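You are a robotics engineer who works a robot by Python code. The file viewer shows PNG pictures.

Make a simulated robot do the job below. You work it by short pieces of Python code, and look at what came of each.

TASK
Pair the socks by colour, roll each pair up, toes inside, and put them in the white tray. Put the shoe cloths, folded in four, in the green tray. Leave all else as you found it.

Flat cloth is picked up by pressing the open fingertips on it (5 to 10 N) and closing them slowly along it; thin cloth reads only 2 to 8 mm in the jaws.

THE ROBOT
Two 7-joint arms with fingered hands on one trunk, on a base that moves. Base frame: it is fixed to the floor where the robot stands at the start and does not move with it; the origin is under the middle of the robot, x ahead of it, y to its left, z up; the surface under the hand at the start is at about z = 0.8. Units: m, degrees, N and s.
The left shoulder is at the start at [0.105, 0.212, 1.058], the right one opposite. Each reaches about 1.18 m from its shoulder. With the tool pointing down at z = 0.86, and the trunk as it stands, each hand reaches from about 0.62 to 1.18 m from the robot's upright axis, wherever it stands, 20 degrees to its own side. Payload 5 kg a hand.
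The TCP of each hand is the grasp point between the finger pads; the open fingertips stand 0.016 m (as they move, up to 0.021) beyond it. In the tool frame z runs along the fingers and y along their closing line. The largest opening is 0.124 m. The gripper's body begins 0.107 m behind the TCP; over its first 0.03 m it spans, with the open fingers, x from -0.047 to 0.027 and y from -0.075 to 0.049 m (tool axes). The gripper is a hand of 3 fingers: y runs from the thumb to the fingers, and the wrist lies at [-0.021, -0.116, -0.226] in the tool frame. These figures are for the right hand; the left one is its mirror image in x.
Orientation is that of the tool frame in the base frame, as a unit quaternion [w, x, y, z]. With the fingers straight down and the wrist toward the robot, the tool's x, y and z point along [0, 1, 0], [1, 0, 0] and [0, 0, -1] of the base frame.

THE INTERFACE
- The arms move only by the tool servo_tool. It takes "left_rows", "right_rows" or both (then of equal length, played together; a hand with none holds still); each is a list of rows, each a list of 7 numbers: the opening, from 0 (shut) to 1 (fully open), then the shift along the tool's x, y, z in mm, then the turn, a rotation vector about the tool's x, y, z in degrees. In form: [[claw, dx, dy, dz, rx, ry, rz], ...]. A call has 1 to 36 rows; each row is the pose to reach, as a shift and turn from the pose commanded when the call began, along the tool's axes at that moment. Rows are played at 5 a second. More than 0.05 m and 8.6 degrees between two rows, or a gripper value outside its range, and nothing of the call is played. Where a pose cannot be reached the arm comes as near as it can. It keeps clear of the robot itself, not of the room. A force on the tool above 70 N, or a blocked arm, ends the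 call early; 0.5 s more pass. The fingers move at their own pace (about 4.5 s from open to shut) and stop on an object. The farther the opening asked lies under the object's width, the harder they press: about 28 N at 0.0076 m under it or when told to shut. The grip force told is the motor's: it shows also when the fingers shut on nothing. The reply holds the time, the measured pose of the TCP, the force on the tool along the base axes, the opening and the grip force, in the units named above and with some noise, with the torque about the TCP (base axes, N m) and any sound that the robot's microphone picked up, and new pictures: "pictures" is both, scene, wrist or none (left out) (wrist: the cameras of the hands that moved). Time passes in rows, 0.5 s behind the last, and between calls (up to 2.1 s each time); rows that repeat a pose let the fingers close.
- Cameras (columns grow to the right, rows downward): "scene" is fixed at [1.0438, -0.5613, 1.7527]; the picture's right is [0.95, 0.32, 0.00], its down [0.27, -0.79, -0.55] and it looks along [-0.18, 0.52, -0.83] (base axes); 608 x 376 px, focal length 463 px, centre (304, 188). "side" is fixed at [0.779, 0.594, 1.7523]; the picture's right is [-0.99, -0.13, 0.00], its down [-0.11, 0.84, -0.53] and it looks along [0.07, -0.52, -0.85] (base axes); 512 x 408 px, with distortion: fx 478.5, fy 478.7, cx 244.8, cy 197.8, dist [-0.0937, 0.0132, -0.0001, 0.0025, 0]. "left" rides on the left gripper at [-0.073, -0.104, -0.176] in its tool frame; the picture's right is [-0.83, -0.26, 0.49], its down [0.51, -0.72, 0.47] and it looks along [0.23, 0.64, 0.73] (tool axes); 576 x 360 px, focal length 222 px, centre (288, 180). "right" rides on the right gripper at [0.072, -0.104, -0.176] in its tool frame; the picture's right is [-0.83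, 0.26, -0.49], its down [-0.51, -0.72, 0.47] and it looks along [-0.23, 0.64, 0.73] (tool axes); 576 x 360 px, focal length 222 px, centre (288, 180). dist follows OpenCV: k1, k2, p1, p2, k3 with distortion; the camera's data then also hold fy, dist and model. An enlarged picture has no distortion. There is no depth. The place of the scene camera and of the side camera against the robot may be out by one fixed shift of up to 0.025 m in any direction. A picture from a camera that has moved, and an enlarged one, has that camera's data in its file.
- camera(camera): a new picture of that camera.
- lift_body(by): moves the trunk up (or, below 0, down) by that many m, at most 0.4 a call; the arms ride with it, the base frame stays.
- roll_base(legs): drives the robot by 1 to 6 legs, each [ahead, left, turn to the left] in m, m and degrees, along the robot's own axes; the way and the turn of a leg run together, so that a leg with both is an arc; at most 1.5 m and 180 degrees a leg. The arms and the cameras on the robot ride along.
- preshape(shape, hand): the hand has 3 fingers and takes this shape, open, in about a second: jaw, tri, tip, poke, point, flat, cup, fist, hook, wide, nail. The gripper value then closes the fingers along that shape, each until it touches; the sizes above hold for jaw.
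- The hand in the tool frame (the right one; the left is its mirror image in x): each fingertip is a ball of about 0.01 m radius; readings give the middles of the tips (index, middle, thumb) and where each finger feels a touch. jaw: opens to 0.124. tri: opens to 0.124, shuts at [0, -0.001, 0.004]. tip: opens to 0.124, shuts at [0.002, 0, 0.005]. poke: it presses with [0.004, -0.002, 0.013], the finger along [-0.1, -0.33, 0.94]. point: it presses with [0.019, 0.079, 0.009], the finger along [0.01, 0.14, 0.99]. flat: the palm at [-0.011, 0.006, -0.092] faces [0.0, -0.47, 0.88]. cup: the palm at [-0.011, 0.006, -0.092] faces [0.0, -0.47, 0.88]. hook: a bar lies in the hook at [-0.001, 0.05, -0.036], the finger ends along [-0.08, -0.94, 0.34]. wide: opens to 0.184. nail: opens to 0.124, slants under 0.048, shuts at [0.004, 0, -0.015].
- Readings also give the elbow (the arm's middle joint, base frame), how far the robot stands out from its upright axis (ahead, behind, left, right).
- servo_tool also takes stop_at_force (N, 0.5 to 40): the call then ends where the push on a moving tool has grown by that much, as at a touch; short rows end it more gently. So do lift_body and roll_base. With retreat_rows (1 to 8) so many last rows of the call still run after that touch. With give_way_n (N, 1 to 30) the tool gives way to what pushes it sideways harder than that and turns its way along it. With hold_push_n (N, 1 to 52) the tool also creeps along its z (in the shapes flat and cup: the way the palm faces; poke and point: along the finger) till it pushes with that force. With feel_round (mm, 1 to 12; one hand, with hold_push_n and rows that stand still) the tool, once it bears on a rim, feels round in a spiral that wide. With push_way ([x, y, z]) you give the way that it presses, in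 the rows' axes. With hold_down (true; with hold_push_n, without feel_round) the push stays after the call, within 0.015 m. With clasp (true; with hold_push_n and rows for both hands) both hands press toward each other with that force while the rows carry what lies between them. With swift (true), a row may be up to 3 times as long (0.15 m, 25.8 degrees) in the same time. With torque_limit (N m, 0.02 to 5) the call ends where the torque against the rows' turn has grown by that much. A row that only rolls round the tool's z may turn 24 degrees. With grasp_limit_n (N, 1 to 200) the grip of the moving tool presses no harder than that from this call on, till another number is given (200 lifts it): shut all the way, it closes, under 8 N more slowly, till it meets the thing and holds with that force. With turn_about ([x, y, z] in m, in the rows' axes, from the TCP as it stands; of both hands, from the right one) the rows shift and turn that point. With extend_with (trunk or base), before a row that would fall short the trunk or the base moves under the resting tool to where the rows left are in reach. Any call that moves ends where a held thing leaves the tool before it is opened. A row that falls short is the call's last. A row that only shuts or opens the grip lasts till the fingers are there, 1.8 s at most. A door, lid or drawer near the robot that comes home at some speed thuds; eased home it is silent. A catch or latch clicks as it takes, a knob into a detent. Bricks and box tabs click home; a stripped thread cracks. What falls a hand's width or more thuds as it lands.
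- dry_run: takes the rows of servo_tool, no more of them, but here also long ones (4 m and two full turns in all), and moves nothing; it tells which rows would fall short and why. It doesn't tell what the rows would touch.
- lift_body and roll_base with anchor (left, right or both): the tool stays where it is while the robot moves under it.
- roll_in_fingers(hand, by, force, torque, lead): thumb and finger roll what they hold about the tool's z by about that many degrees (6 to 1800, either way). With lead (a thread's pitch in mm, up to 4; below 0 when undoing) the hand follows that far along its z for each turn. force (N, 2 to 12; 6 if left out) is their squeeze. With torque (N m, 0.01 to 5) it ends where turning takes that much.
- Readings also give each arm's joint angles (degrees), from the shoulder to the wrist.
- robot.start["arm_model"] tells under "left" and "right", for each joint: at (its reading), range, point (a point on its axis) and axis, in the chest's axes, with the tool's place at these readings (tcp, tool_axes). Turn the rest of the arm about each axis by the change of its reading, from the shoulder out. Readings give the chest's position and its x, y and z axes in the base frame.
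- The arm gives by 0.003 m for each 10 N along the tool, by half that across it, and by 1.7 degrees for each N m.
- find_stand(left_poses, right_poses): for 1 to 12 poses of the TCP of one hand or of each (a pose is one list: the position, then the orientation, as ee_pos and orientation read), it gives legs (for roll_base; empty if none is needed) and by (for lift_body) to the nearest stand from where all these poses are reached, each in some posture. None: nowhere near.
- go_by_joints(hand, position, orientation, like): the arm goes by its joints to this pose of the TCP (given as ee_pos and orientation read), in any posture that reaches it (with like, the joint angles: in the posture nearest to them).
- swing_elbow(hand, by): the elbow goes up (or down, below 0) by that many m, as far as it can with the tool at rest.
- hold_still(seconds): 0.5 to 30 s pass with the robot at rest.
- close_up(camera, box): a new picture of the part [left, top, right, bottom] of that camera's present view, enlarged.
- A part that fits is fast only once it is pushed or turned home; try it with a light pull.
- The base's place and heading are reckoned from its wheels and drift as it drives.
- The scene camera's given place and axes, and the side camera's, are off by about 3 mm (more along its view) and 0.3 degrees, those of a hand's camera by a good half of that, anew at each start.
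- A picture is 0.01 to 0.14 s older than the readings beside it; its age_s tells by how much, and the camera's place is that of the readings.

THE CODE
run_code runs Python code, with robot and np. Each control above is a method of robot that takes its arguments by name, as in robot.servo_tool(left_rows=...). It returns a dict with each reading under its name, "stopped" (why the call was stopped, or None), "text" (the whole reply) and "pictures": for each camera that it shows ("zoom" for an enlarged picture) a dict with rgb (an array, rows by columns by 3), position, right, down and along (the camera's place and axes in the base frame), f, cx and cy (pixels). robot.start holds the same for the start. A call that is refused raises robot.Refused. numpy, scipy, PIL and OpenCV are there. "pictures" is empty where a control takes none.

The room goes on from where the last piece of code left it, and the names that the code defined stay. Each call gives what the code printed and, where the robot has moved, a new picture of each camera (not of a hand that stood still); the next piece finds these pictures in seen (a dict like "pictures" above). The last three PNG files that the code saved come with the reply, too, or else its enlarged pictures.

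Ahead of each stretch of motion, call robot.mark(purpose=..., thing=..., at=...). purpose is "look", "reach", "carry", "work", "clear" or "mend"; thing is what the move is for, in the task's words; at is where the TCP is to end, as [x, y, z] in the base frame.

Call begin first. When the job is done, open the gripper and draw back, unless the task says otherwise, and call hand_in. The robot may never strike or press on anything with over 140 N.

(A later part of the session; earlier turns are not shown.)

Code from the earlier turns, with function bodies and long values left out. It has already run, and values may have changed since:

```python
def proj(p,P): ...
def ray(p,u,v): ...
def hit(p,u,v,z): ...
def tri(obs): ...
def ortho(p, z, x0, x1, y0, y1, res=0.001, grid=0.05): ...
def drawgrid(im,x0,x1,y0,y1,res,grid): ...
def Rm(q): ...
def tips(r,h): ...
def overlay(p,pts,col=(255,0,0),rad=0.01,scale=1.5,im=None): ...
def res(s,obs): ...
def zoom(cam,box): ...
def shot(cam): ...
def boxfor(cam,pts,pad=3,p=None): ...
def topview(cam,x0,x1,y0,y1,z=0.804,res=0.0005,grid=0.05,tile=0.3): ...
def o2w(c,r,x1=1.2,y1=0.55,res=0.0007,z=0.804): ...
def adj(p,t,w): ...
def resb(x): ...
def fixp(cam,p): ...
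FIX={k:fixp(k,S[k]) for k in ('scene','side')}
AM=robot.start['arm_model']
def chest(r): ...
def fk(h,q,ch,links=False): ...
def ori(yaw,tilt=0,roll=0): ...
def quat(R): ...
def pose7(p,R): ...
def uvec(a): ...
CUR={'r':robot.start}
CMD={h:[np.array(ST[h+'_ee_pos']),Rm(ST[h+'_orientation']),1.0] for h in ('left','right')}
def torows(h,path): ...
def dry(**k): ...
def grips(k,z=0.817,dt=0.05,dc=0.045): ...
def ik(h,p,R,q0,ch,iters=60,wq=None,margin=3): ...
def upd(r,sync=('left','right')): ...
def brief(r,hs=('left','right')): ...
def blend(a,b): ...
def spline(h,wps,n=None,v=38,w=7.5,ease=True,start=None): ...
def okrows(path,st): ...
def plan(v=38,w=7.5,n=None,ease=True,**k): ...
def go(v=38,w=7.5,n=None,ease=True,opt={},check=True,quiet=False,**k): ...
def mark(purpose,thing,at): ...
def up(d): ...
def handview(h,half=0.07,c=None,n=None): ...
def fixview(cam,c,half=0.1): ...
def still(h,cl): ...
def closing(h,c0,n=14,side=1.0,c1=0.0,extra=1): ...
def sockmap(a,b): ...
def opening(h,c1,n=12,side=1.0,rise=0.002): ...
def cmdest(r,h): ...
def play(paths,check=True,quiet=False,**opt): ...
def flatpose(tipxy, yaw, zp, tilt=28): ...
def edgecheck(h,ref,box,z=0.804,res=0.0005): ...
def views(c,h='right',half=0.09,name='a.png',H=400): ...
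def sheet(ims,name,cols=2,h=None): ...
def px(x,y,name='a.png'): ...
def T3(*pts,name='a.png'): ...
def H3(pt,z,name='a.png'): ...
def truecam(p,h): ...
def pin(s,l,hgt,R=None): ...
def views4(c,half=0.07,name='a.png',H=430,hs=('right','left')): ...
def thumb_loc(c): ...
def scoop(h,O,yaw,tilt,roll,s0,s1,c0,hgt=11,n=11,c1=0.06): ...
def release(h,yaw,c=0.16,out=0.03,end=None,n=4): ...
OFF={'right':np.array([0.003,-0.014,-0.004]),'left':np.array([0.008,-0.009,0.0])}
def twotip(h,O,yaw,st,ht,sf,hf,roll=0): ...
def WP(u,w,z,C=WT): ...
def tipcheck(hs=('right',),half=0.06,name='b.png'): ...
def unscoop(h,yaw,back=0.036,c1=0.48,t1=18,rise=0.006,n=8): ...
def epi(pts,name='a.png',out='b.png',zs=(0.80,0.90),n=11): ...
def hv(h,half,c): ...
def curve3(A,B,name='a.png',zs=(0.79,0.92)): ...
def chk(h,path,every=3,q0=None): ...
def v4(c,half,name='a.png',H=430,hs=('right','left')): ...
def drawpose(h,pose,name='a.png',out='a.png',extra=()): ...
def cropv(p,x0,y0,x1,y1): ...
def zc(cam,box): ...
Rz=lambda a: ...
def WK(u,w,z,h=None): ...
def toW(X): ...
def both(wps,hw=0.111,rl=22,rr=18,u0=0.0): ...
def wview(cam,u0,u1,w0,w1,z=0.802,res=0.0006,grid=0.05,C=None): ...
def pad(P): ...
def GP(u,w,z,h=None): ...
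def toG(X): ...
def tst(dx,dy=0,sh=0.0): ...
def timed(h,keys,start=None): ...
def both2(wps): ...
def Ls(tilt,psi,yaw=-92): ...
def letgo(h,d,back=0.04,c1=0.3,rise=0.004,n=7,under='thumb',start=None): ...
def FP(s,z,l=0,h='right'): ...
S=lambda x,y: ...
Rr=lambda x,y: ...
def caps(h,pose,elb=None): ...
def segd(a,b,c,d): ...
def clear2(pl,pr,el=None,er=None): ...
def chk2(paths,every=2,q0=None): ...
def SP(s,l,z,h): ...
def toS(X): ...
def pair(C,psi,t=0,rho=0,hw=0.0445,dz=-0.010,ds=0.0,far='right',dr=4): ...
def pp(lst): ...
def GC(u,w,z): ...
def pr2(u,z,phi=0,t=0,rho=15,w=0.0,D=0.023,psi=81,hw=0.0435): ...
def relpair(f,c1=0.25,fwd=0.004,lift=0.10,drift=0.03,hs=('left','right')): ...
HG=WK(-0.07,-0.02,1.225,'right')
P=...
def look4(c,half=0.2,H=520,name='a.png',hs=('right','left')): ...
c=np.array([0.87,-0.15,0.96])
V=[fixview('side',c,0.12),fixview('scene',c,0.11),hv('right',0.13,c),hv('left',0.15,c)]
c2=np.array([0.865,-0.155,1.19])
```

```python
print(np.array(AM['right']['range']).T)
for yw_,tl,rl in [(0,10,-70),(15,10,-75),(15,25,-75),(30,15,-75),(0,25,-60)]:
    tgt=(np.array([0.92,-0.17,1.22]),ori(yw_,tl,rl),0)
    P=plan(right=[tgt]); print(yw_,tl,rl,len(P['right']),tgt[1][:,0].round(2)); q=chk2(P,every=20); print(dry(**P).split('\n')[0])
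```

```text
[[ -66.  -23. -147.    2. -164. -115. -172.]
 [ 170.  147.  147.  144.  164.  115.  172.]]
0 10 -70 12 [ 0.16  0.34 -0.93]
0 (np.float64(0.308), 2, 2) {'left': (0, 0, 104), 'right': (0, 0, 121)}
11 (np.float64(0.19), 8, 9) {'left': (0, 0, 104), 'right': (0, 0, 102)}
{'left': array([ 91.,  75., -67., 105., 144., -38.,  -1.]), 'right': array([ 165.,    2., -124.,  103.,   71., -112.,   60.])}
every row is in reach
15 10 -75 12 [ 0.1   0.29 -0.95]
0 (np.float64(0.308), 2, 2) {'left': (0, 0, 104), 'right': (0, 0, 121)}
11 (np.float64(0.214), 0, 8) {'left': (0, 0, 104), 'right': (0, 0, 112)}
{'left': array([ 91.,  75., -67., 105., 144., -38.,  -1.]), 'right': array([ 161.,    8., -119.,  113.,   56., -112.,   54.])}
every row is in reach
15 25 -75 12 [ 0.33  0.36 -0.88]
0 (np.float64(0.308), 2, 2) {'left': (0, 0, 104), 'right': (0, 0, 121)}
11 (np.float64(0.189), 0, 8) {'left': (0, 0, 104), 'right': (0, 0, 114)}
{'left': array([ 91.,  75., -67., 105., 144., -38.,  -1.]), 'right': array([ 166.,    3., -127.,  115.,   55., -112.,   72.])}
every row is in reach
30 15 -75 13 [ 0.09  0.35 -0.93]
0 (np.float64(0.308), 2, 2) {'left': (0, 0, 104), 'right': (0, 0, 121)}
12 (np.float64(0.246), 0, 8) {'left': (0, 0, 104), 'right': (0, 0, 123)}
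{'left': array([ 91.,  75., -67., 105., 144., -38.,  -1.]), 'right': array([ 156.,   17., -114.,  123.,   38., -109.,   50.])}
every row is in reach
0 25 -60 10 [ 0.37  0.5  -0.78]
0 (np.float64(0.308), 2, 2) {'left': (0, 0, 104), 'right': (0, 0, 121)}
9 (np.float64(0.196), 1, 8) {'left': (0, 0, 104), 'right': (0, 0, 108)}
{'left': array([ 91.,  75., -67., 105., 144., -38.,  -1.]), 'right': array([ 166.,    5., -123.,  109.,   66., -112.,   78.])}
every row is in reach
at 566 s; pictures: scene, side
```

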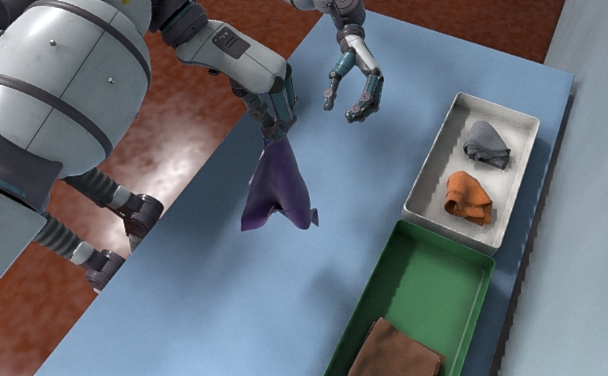

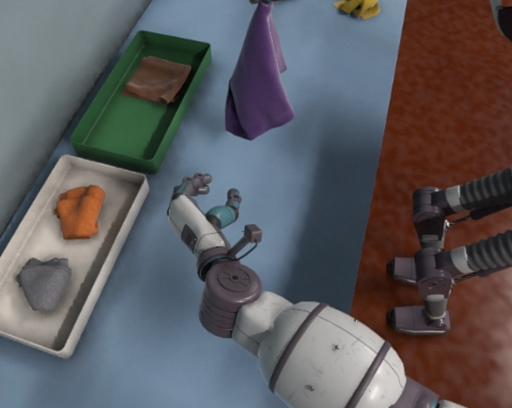

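```python
tgt=(np.array([0.92,-0.19,1.19]),ori(8,5,-72),0)
mark('carry','purple shoe cloth',tgt[0])
r=go(right=[tgt])
c=np.array([0.92,-0.19,0.98])
V=look4(c,0.19,H=500)
```

```text
t 568.4 stopped: None
  right [0.9203, -0.189, 1.1905] w 0.0009 gf 28.0 F [0.3, 0.1, -0.6] q [156.3, 10.1, -117.1, 109.5, 59.1, -115.5, 52.3] elb [0.6931, -0.395, 1.454]
   right joints allow a turn about the tool's z of: [50.0, -150.0]
at 569 s; pictures: scene, right, side, a.png
```

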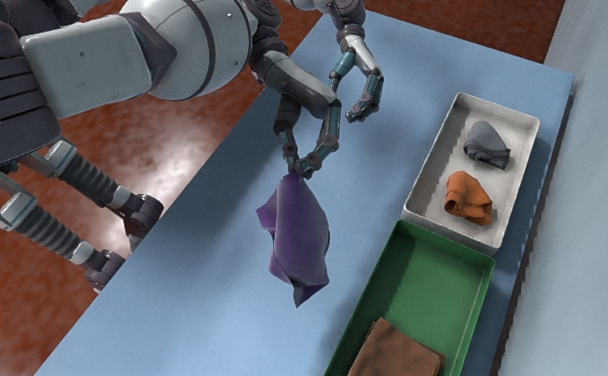

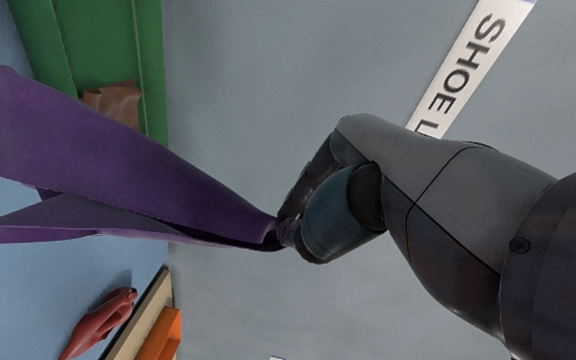

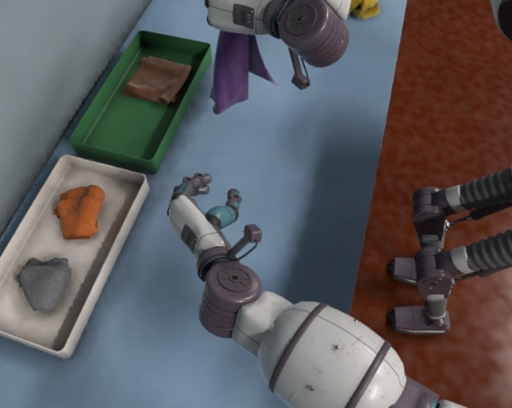

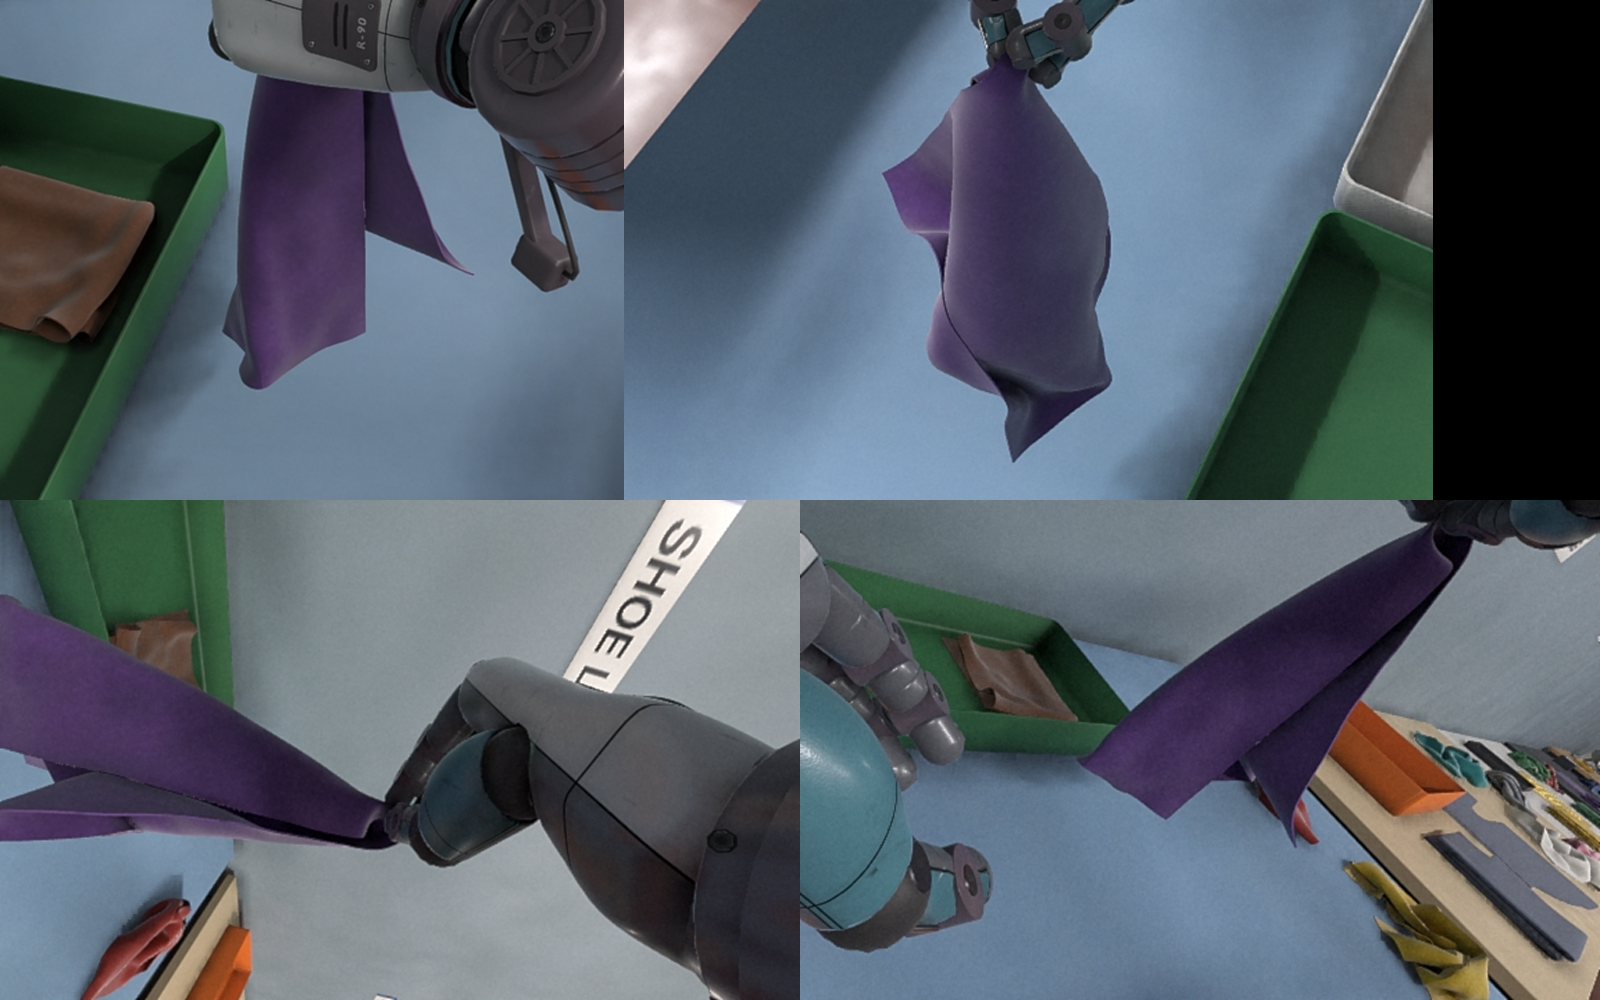

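```python
c=np.array([0.895,-0.15,0.95])
V=[fixview('side',c,0.085),fixview('scene',c,0.1),hv('left',0.11,c),truecam(shot('right'),'right')]
sheet(V,'a.png',h=500)
```

```text
at 571 s; pictures: a.png
```

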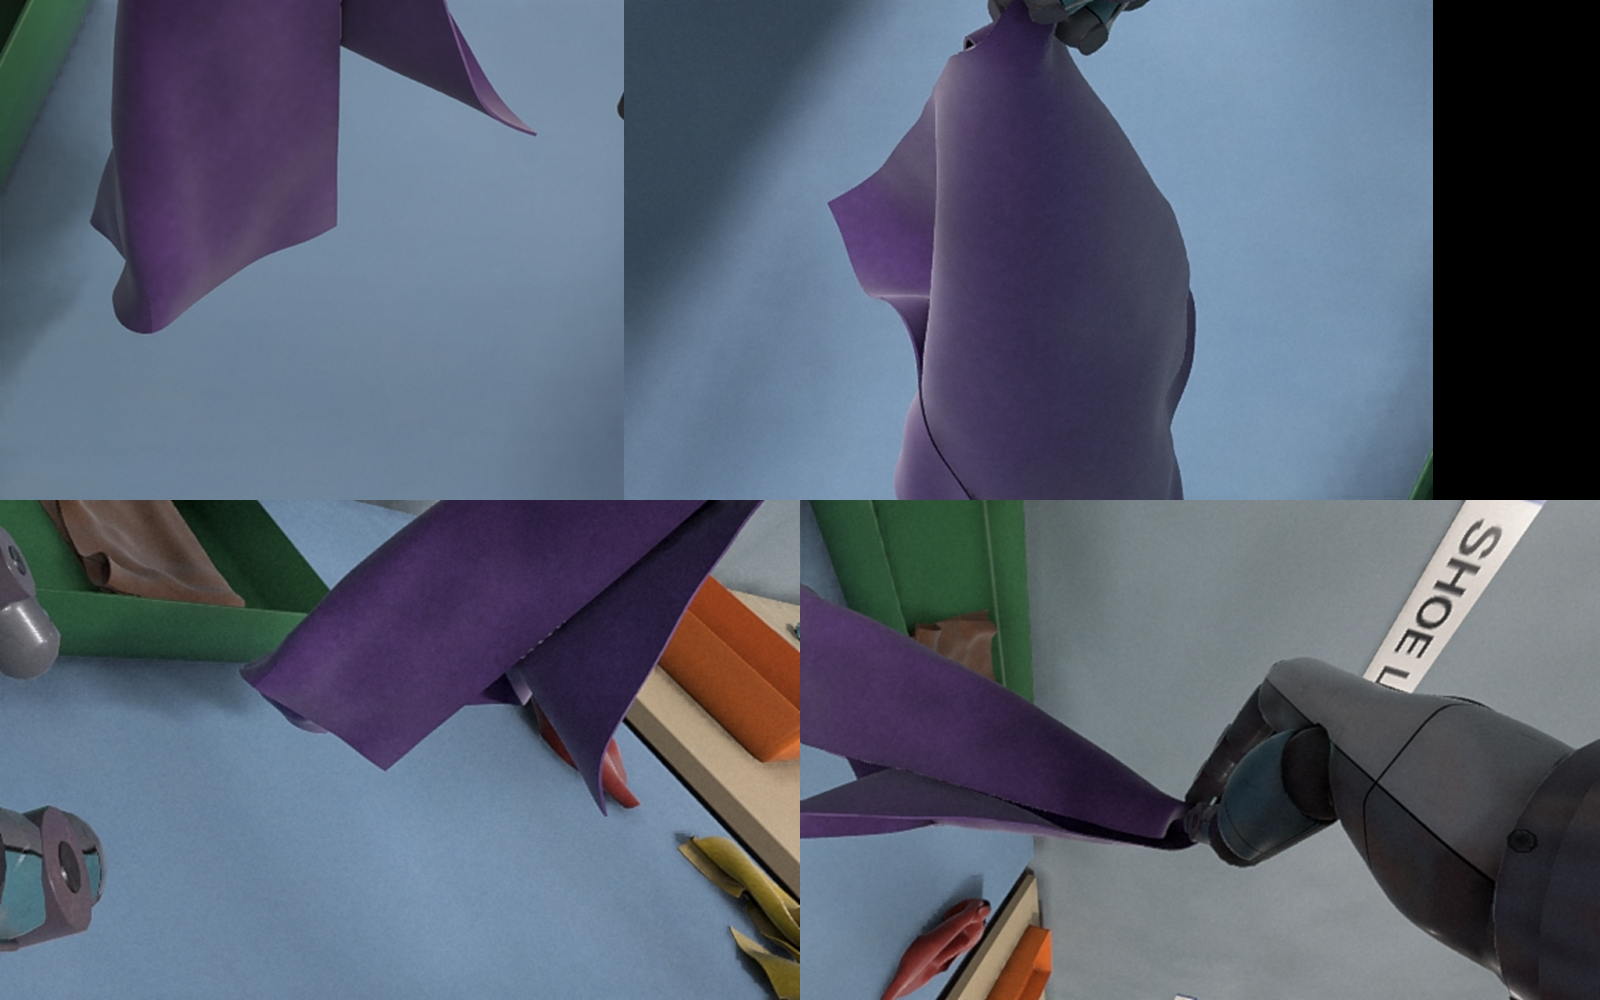

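```python
print('B',T3((337,225),(386,769))); print('D',T3((536,134),(605,815),(829,203)))
curve3([(338,170),(339,110),(341,50)],[(386,769),(465,705),(540,645),(600,590),(700,505)],zs=(0.88,1.1))
curve3([(305,236),(275,248),(240,270),(195,306)],[(386,769),(328,732),(290,707),(255,685)],zs=(0.85,1.0))
print(CMD['left'][0]-OFF['left'])
```

```text
B (array([ 0.8955, -0.1926,  0.918 ]), array([0.0036, 0.0036]))
D (array([ 0.8251, -0.1763,  0.9884]), array([0.0024, 0.0051, 0.0027]))
(338, 170) [([0.88, -0.103, 1.038], 9.8)]
(339, 110) [([0.885, -0.14, 1.027], 11.4)]
(341, 50) [([0.889, -0.178, 1.016], 13.6)]
(305, 236) [([0.902, -0.185, 0.92], 0.6)]
(275, 248) [([0.912, -0.178, 0.919], 0.4)]
(240, 270) [([0.923, -0.164, 0.921], 1.2)]
(195, 306) [([0.935, -0.139, 0.928], 0.5)]
[0.9062 0.1132 1.    ]
at 571 s; pictures: none, as the robot has not moved
```

```python
curve3([(490,112),(440,88),(390,66),(345,46)],[(829,203),(847,250),(865,292),(905,312),(918,370),(922,410),(935,440),(975,498)],zs=(0.85,1.05))
ch=chest(CUR['r']); r=CUR['r']
def margin(h,q):
    rg=np.array(AM[h]['range']); return int(np.min(np.r_[q-rg[:,0],rg[:,1]-q]))
for (x,y,z) in [(0.92,-0.30,1.19),(0.92,-0.42,1.19),(0.96,-0.36,1.19)]:
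  for yw_,rl in [(-10,-65),(-25,-60),(-40,-55)]:
    tgt=(np.array([x,y,z]),ori(yw_,5,rl),0); q=np.array(r['right_joint angles'])
    for p_ in spline('right',[tgt]): q,ep,ea,L=ik('right',p_[0],p_[1],q,ch)
    az=50+yw_-8-30
    tl=(np.array([x-0.01,y+0.01,0.935]),ori(az+90,0,-85),0.25); ql=np.array(r['left_joint angles'])
    for p_ in spline('left',[tl]): ql,epl,eal,Ll=ik('left',p_[0],p_[1],ql,ch)
    print((x,y),yw_,rl,'R',q.round(),round(ep*1000),round(ea),'| az',az,ql.round(),round(epl*1000),round(eal),clear2(tl,tgt,Ll[3],L[3]),Ll[3].round(2))
```

```text
(490, 112) [([0.84, -0.195, 0.979], 0.3)]
(440, 88) [([0.858, -0.205, 0.978], 0.8)]
(390, 66) [([0.878, -0.228, 0.964], 0.3)]
(345, 46) [([0.897, -0.247, 0.952], 0.4)]
(0.92, -0.3) -10 -65 R [ 163.   16. -127.  108.   72. -112.   61.] 0 0 | az 2 [ 61.  -8. -65.  94. 112. 112. -26.] 0 0 (np.float64(0.22), 3, 0) [ 0.55 -0.02  0.79]
(0.92, -0.3) -25 -60 R [ 165.   11. -132.   99.   85. -112.   68.] 0 0 | az -13 [ 72.   4. -77. 104. 131. 112. -19.] 0 0 (np.float64(0.22), 3, 0) [0.62 0.08 0.84]
(0.92, -0.3) -40 -55 R [ 166.    7. -138.   90.   98. -112.   74.] 0 0 | az -28 [  97.   12. -101.  112.  158.  112.    4.] 0 0 (np.float64(0.219), 3, 0) [0.73 0.15 0.99]
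(0.92, -0.42) -10 -65 R [ 164.   30. -130.  114.   61. -111.   56.] 0 0 | az 2 [ 65. -20. -67.  77. 112. 112. -20.] 3 1 (np.float64(0.22), 3, 0) [ 0.55 -0.11  0.83]
(0.92, -0.42) -25 -60 R [ 165.   25. -134.  105.   74. -112.   64.] 0 0 | az -13 [ 74. -10. -79.  88. 131. 112. -16.] 0 0 (np.float64(0.22), 3, 0) [ 0.62 -0.04  0.86]
(0.92, -0.42) -40 -55 R [ 166.   20. -139.   97.   87. -112.   71.] 0 0 | az -28 [ 95.  -2. -99.  98. 159. 112.   2.] 0 0 (np.float64(0.219), 3, 0) [0.72 0.03 0.98]
(0.96, -0.36) -10 -65 R [ 160.   23. -127.  105.   63. -111.   55.] 0 0 | az 2 [ 68. -14. -66.  81. 117. 112. -20.] 0 0 (np.float64(0.22), 3, 0) [ 0.58 -0.07  0.83]
(0.96, -0.36) -25 -60 R [ 161.   17. -131.   96.   76. -112.   62.] 0 0 | az -13 [ 79.  -2. -81.  93. 139. 112. -12.] 0 0 (np.float64(0.22), 3, 0) [0.66 0.03 0.88]
(0.96, -0.36) -40 -55 R [ 163.   12. -138.   87.   90. -112.   69.] 0 0 | az -28 [ 96.   6. -98. 102. 160. 107.   4.] 0 0 (np.float64(0.219), 3, 0) [0.73 0.09 0.99]
at 571 s; pictures: none, as the robot has not moved
```

```python
for yw_,tl,rl in [(5,-35,-60),(0,-45,-55),(-10,-45,-50),(10,-55,-55)]:
    tgt=(np.array([0.90,-0.19,1.19]),ori(yw_,tl,rl),0)
    P=plan(right=[tgt]); print(yw_,tl,rl,len(P['right']),tgt[1].T.round(2).tolist()); q=chk2(P,every=20); print(dry(**P).split('\n')[0])
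```

```text
5 -35 -60 8 [[-0.54, 0.45, -0.71], [0.82, 0.07, -0.57], [-0.21, -0.89, -0.41]]
0 (np.float64(0.204), 0, 8) {'left': (0, 0, 104), 'right': (0, 0, 109)}
7 (np.float64(0.25), 2, 3) {'left': (0, 0, 104), 'right': (0, 0, 93)}
{'left': array([ 90.,  75., -67., 105., 144., -38.,  -1.]), 'right': array([ 154.,   12., -111.,   94.,   89., -112.,   26.])}
every row is in reach
0 -45 -55 10 [[-0.58, 0.57, -0.58], [0.71, 0.0, -0.71], [-0.41, -0.82, -0.41]]
0 (np.float64(0.203), 0, 8) {'left': (0, 0, 104), 'right': (0, 0, 109)}
9 (np.float64(0.254), 2, 3) {'left': (0, 0, 104), 'right': (0, 0, 84)}
{'left': array([ 90.,  75., -67., 105., 144., -38.,  -1.]), 'right': array([ 155.,   10., -115.,   85.,  101., -112.,   23.])}
every row is in reach
-10 -45 -50 10 [[-0.42, 0.73, -0.54], [0.7, -0.12, -0.71], [-0.58, -0.68, -0.45]]
0 (np.float64(0.203), 0, 8) {'left': (0, 0, 104), 'right': (0, 0, 109)}
9 (np.float64(0.272), 2, 3) {'left': (0, 0, 104), 'right': (0, 0, 79)}
{'left': array([ 90.,  75., -67., 105., 144., -38.,  -1.]), 'right': array([ 156.,   10., -118.,   79.,  110., -112.,   31.])}
every row is in reach
10 -55 -55 11 [[-0.76, 0.45, -0.47], [0.56, 0.1, -0.82], [-0.32, -0.89, -0.33]]
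0 (np.float64(0.203), 0, 8) {'left': (0, 0, 104), 'right': (0, 0, 109)}
10 (np.float64(0.24), 2, 3) {'left': (0, 0, 104), 'right': (0, 0, 84)}
{'left': array([ 90.,  75., -67., 105., 144., -38.,  -1.]), 'right': array([ 154.,    9., -115.,   84.,  102., -112.,   10.])}
every row is in reach
at 571 s; pictures: scene, side
```

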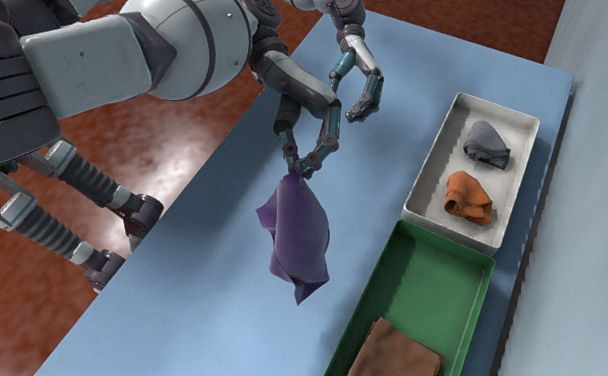

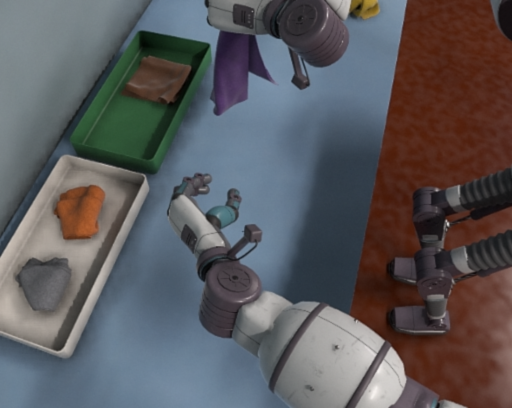

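```python
tgt=(np.array([0.89,-0.20,1.19]),ori(-20,-45,-50),0)
P=plan(right=[tgt]); q=chk2(P,every=20)
mark('carry','purple shoe cloth',tgt[0])
r=play(P)
c=np.array([0.88,-0.2,0.98])
V=look4(c,0.19,H=500)
```

```text
0 (np.float64(0.203), 0, 8) {'left': (0, 0, 104), 'right': (0, 0, 109)}
10 (np.float64(0.277), 3, 8) {'left': (0, 0, 104), 'right': (0, 0, 78)}
{'left': array([ 90.,  75., -67., 105., 144., -38.,  -1.]), 'right': array([ 158.,   10., -123.,   78.,  117., -112.,   37.])}
t 574.0 stopped: None
  right [0.8902, -0.2001, 1.1892] w 0.0009 gf 27.8 F [-0.3, 0.0, -0.2] q [154.8, 11.4, -118.1, 78.3, 113.4, -115.0, 39.1] elb [0.6998, -0.4058, 1.4419]
   right joints allow a turn about the tool's z of: [50.0, -90.0]
at 575 s; pictures: scene, right, side, a.png
```

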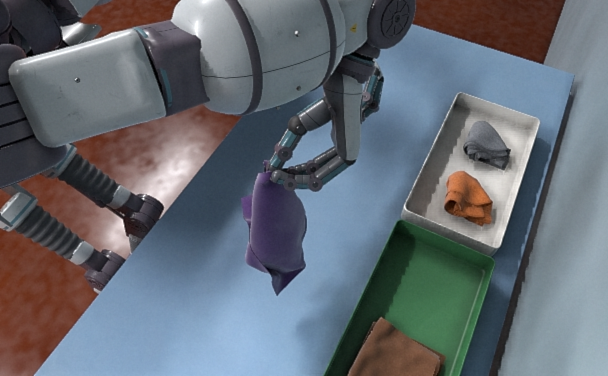

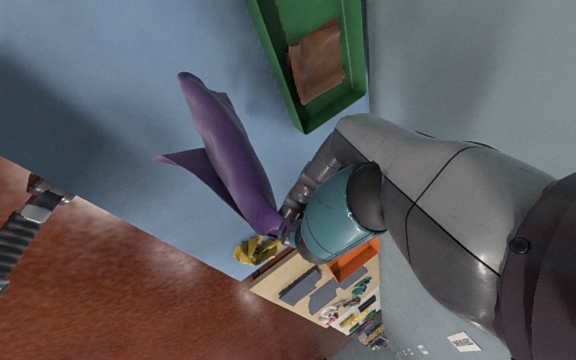

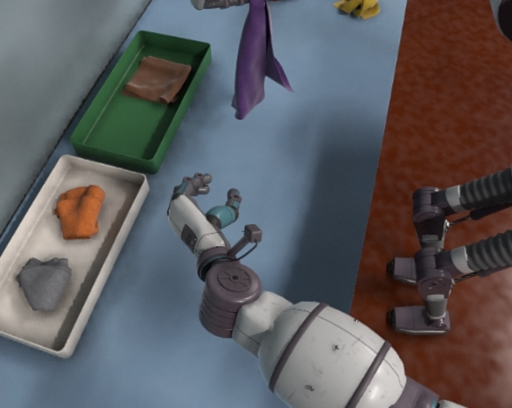

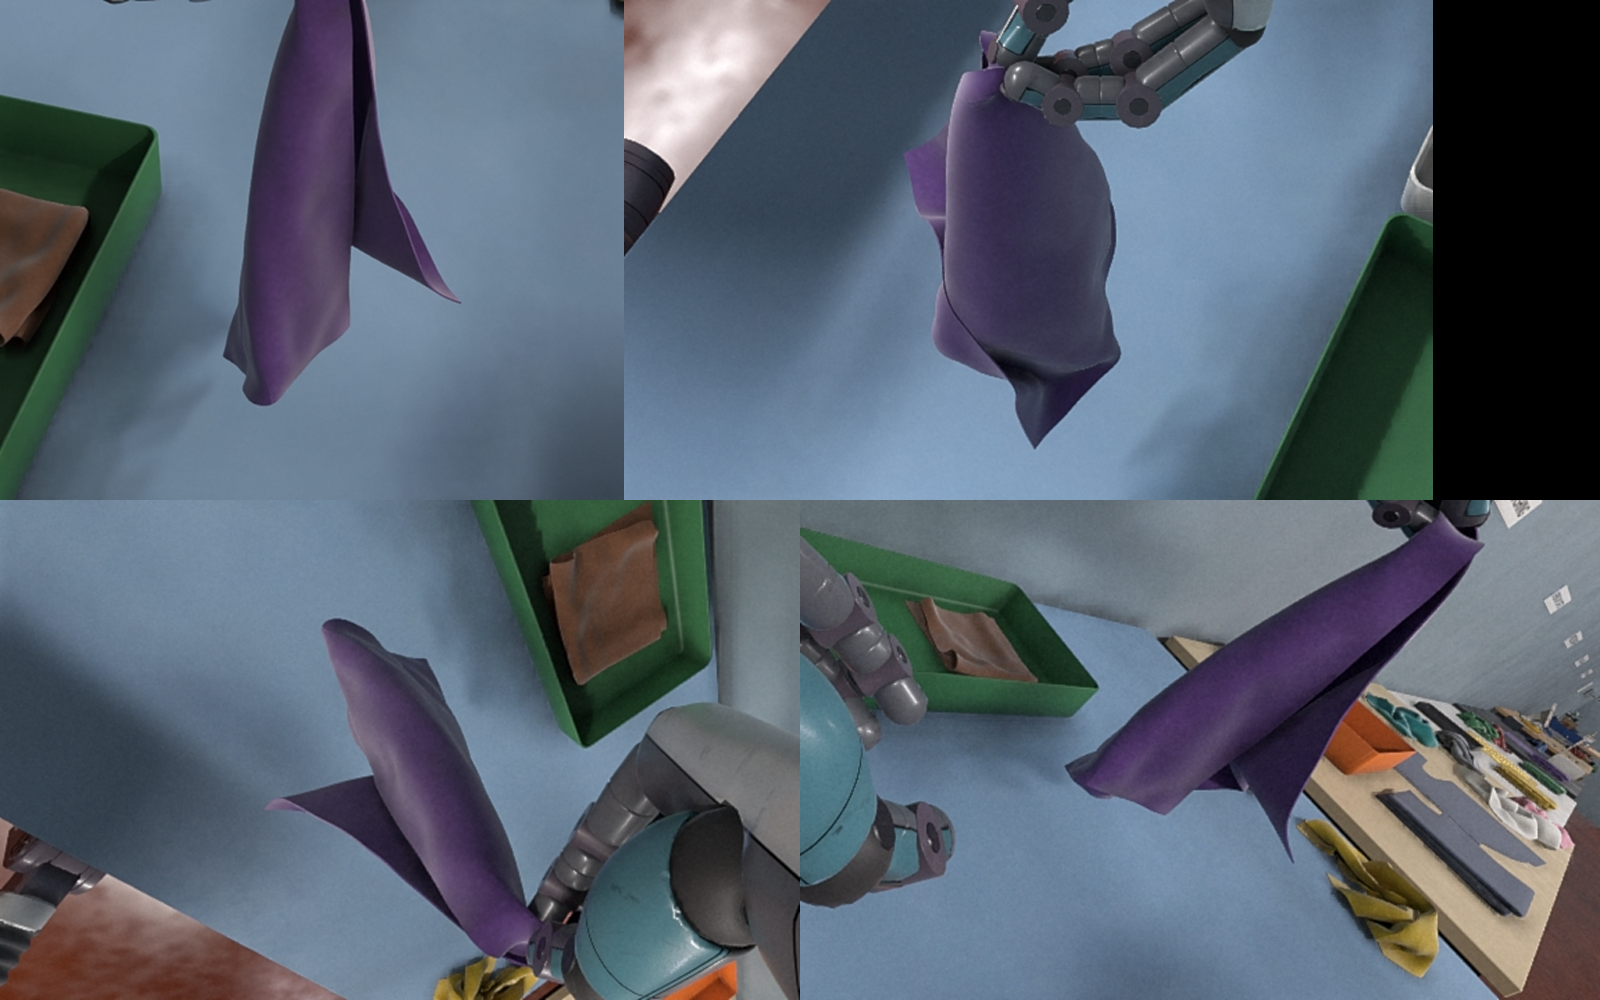

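```python
c=np.array([0.82,-0.18,0.99])
V=[fixview('side',c,0.07),fixview('scene',c,0.07),hv('left',0.08,c),hv('right',0.08,c)]
sheet(V,'a.png',h=500)
```

```text
at 576 s; pictures: a.png
```

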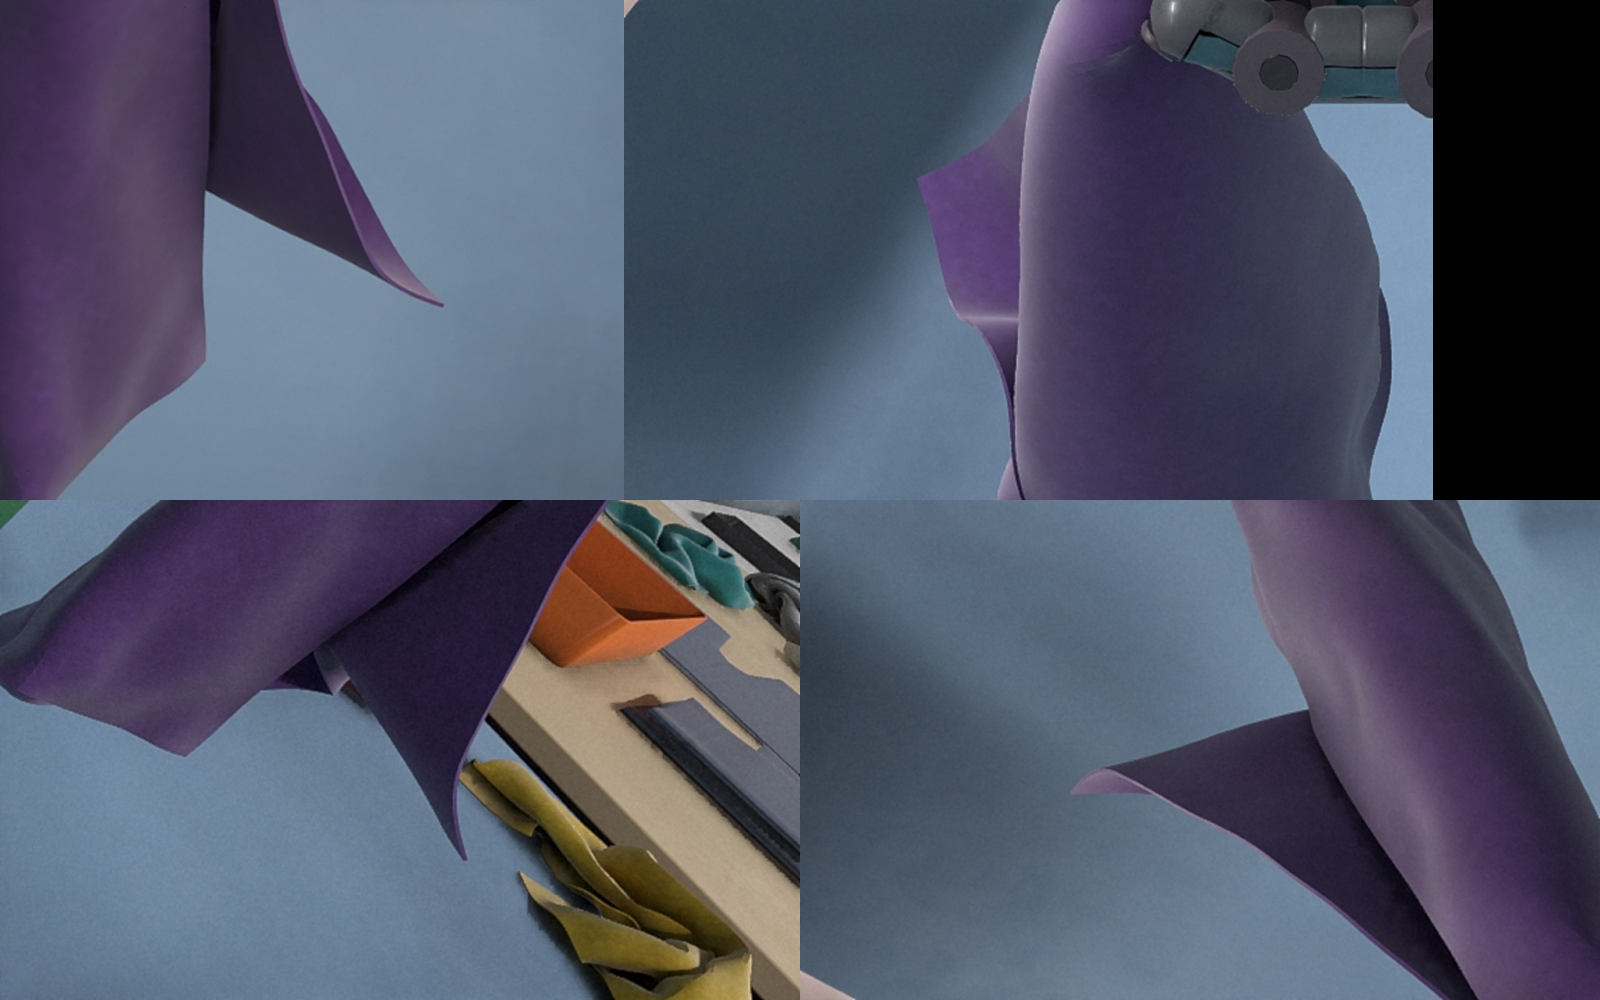

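```python
print('D',T3((443,305),(917,180),(465,859),(1072,793)), T3((443,305),(917,180)))
print('DA'); curve3([(945,166),(975,148),(1000,128),(1025,98)],[(443,305),(410,291),(378,268),(350,210),(328,145),(300,80),(277,0)],zs=(0.95,1.1))
print('DC'); curve3([(927,215),(937,255),(950,300)],[(443,305),(410,291),(375,272),(300,236),(207,190)],zs=(0.93,1.03))
print('DA r'); curve3([(1110,769),(1150,795),(1250,848),(1350,918)],[(465,859),(455,810),(463,760),(490,705),(540,605),(605,505)],zs=(0.95,1.12))
```

```text
D (array([ 0.7831, -0.1669,  0.9867]), array([0.0026, 0.0031, 0.0051, 0.0015])) (array([ 0.7805, -0.1674,  0.9879]), array([0.0003, 0.0003]))
DA
(945, 166) [([0.788, -0.164, 0.994], 0.9)]
(975, 148) [([0.797, -0.161, 1.003], 0.4)]
(1000, 128) [([0.807, -0.162, 1.02], 0.4)]
(1025, 98) [([0.82, -0.168, 1.049], 1.0)]
DC
(927, 215) [([0.786, -0.175, 0.982], 0.7)]
(937, 255) [([0.792, -0.183, 0.977], 0.5)]
(950, 300) [([0.799, -0.193, 0.971], 0.6)]
DA r
(1110, 769) [([0.8, -0.164, 0.995], 0.7), ([0.801, -0.163, 0.996], 0.7)]
(1150, 795) [([0.797, -0.182, 0.987], 0.7)]
(1250, 848) [([0.795, -0.231, 0.971], 0.1)]
(1350, 918) [([0.784, -0.303, 0.95], 16.1)]
at 576 s; pictures: none, as the robot has not moved
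```

```python
def cornerpose(D,eA,eC,h,la=0.018,lc=0.017,flat=0.0):
    eC=np.array(eC,float); eC/=np.linalg.norm(eC); eA=np.array(eA,float); eA-=eC*(eA@eC); eA/=np.linalg.norm(eA)
    P=np.array(D)+eA*la+eC*lc
    v=np.array([0,0,1.0])-eC*eC[2]; v/=np.linalg.norm(v); a=eA*(1-flat)+v*flat; a/=np.linalg.norm(a)
    x=-a if h=='left' else a
    return P+OFF[h],np.column_stack([x,np.cross(eC,x),eC])
D=np.array([0.7808,-0.1674,0.988])
Pg,Rg=cornerpose(D,[0.68,0.19,0.71],[0.0185,-0.0256,-0.015],'left',flat=0.4)
print(Pg,Rg.T.round(2))
pre=(Pg-Rg[:,2]*0.055,Rg,0.28)
P=plan(v=32,left=[(Pg-Rg[:,2]*0.13+up(0.0),Rg,0.28),pre]); q=chk2(P,every=3); print(dry(**P).split('\n')[0])
```

```text
[ 0.79886267 -0.1645271   0.99586626] [[-0.57  0.07 -0.82]
 [ 0.63  0.68 -0.38]
 [ 0.53 -0.73 -0.43]]
0 (np.float64(0.272), 3, 8) {'left': (0, 0, 107), 'right': (0, 0, 78)}
3 (np.float64(0.243), 3, 8) {'left': (0, 0, 132), 'right': (0, 0, 78)}
6 (np.float64(0.241), 2, 2) {'left': (35, 12, 141), 'right': (0, 0, 78)}
9 (np.float64(0.213), 0, 2) {'left': (68, 22, 141), 'right': (0, 0, 78)}
12 (np.float64(0.185), 0, 2) {'left': (54, 14, 141), 'right': (0, 0, 78)}
13 (np.float64(0.183), 0, 2) {'left': (51, 12, 141), 'right': (0, 0, 78)}
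{'left': array([103.,  40., -72., 141.,  42., -99., 169.]), 'right': array([ 158.,    9., -123.,   78.,  117., -112.,   37.])}
left hand would fall short: row 6, 7, 8, 9, 10, 11, 12, 13, 14 (row 6: joint 4 at its end (1 is at the shoulder); short by 0.014 m and 3.0 degrees; the last pose is in reach with the trunk moved by 0.15 m; with extend_with the robot looks for a place from which the rows are in reach)
at 576 s; pictures: scene, side
```

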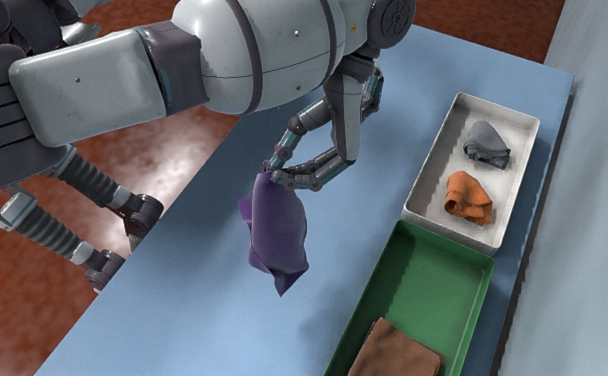

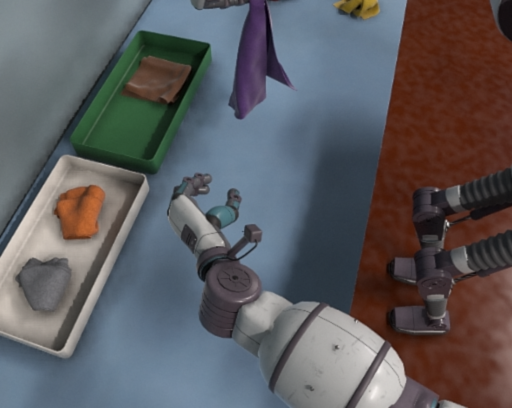

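```python
for sh,dl in [((0.08,-0.03,0),-15),((0.10,-0.03,0.0),-20),((0.09,-0.06,0),-20),((0.12,0.0,0),-20)]:
    sh=np.array(sh); R2=Rz(dl)@Rg; G=Pg+sh
    P=plan(v=32,left=[(G-R2[:,2]*0.13,R2,0.28),(G-R2[:,2]*0.055,R2,0.28)],right=[(CMD['right'][0]+sh,CMD['right'][1],0)])
    print(sh,dl); q=chk2(P,every=4); print(dry(**P).split('\n')[0])
```

```text
[ 0.08 -0.03  0.  ] -15
0 (np.float64(0.271), 3, 8) {'left': (0, 0, 106), 'right': (0, 0, 77)}
4 (np.float64(0.219), 3, 8) {'left': (0, 0, 132), 'right': (0, 0, 72)}
8 (np.float64(0.179), 2, 2) {'left': (3, 1, 141), 'right': (0, 0, 66)}
11 (np.float64(0.178), 2, 2) {'left': (0, 0, 137), 'right': (0, 0, 62)}
{'left': array([104.,  50., -79., 137.,  33., -68., 159.]), 'right': array([ 154.,    6., -127.,   63.,  113., -112.,   25.])}
every row is in reach
[ 0.1  -0.03  0.  ] -20
0 (np.float64(0.271), 3, 8) {'left': (0, 0, 106), 'right': (0, 0, 77)}
4 (np.float64(0.213), 2, 3) {'left': (0, 0, 127), 'right': (0, 0, 71)}
8 (np.float64(0.173), 2, 2) {'left': (0, 0, 136), 'right': (0, 0, 62)}
11 (np.float64(0.176), 2, 2) {'left': (0, 0, 132), 'right': (0, 0, 57)}
{'left': array([106.,  52., -80., 133.,  38., -60., 152.]), 'right': array([ 152.,    4., -128.,   58.,  112., -112.,   22.])}
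every row is in reach
[ 0.09 -0.06  0.  ] -20
0 (np.float64(0.271), 3, 8) {'left': (0, 0, 106), 'right': (0, 0, 77)}
4 (np.float64(0.217), 3, 8) {'left': (0, 0, 127), 'right': (0, 0, 73)}
8 (np.float64(0.18), 2, 2) {'left': (0, 0, 137), 'right': (0, 0, 67)}
12 (np.float64(0.176), 2, 2) {'left': (0, 0, 133), 'right': (0, 0, 62)}
{'left': array([105.,  48., -80., 133.,  35., -64., 154.]), 'right': array([ 153.,    8., -127.,   63.,  110., -112.,   23.])}
every row is in reach
[0.12 0.   0.  ] -20
0 (np.float64(0.27), 3, 8) {'left': (0, 0, 106), 'right': (0, 0, 77)}
4 (np.float64(0.205), 8, 8) {'left': (0, 0, 126), 'right': (0, 0, 66)}
8 (np.float64(0.173), 2, 2) {'left': (0, 0, 132), 'right': (0, 0, 52)}
10 (np.float64(0.176), 2, 2) {'left': (0, 0, 130), 'right': (0, 0, 48)}
{'left': array([107.,  55., -81., 130.,  40., -55., 148.]), 'right': array([ 151.,   -2., -132.,   48.,  115., -112.,   18.])}
every row is in reach
at 576 s; pictures: scene, side
```

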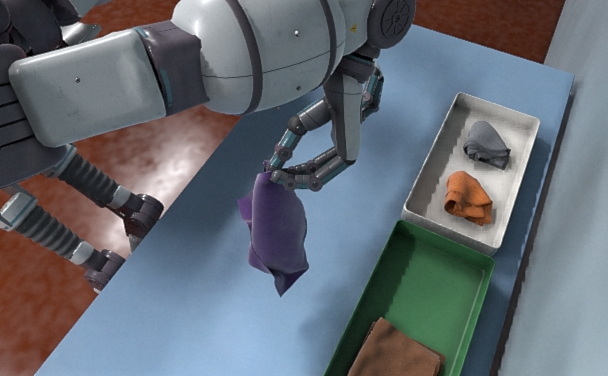

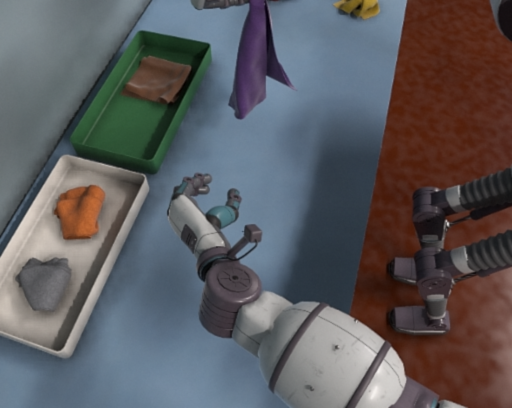

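```python
sh=np.array((0.10,-0.03,0.01)); R2=Rz(-20)@Rg; G=Pg+sh
P=plan(n=16,left=[(G-R2[:,2]*0.14,R2,0.28),(G-R2[:,2]*0.06,R2,0.28)],right=[(CMD['right'][0]+sh,CMD['right'][1],0)])
mark('reach','purple shoe cloth',G)
r=play(P)
c=G-OFF['left']
```

```text
t 579.2 stopped: None
  left [0.8842, -0.1424, 1.0318] w 0.035 gf 0.1 F [0.0, -1.3, -0.9] q [107.6, 52.3, -80.4, 133.0, 39.7, -59.4, 151.2] elb [0.61, 0.4379, 1.1231]
  right [0.9902, -0.2304, 1.1994] w 0.0009 gf 27.9 F [-0.1, 0.3, -0.4] q [150.3, 5.7, -122.3, 56.8, 107.3, -115.8, 22.1] elb [0.7232, -0.3598, 1.4099]
   left joints allow a turn about the tool's z of: [360.0, -50.0] | right joints allow a turn about the tool's z of: [40.0, -50.0]
at 579 s; pictures: scene, right, left, side
```

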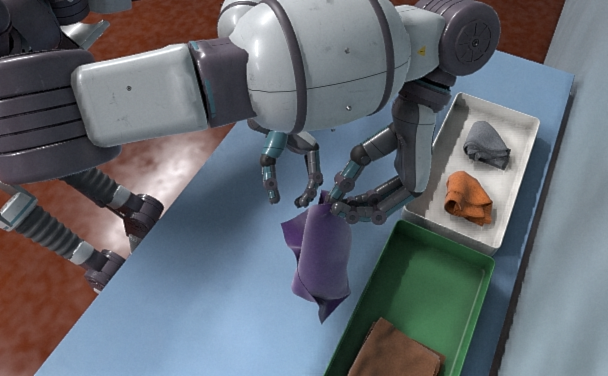

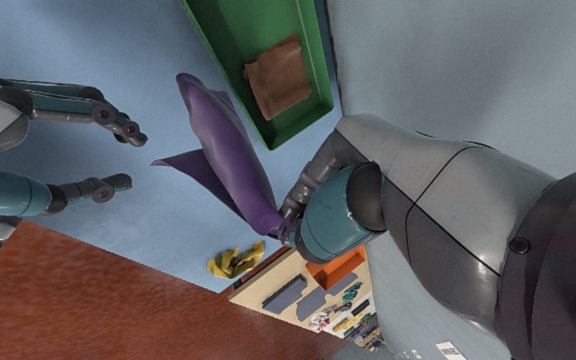

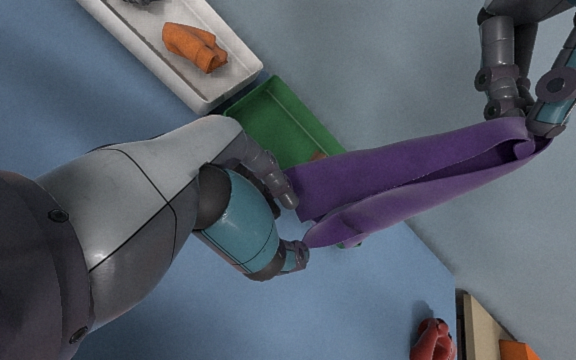

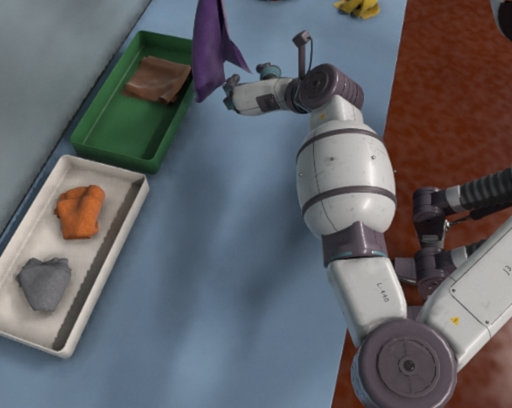

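```python
V=[fixview('side',c,0.07),fixview('scene',c,0.07),hv('left',0.06,c),hv('right',0.08,c)]
sheet(V,'a.png',h=500); drawpose('left',(G,R2,0.28))
```

```text
at 582 s; pictures: a.png
```

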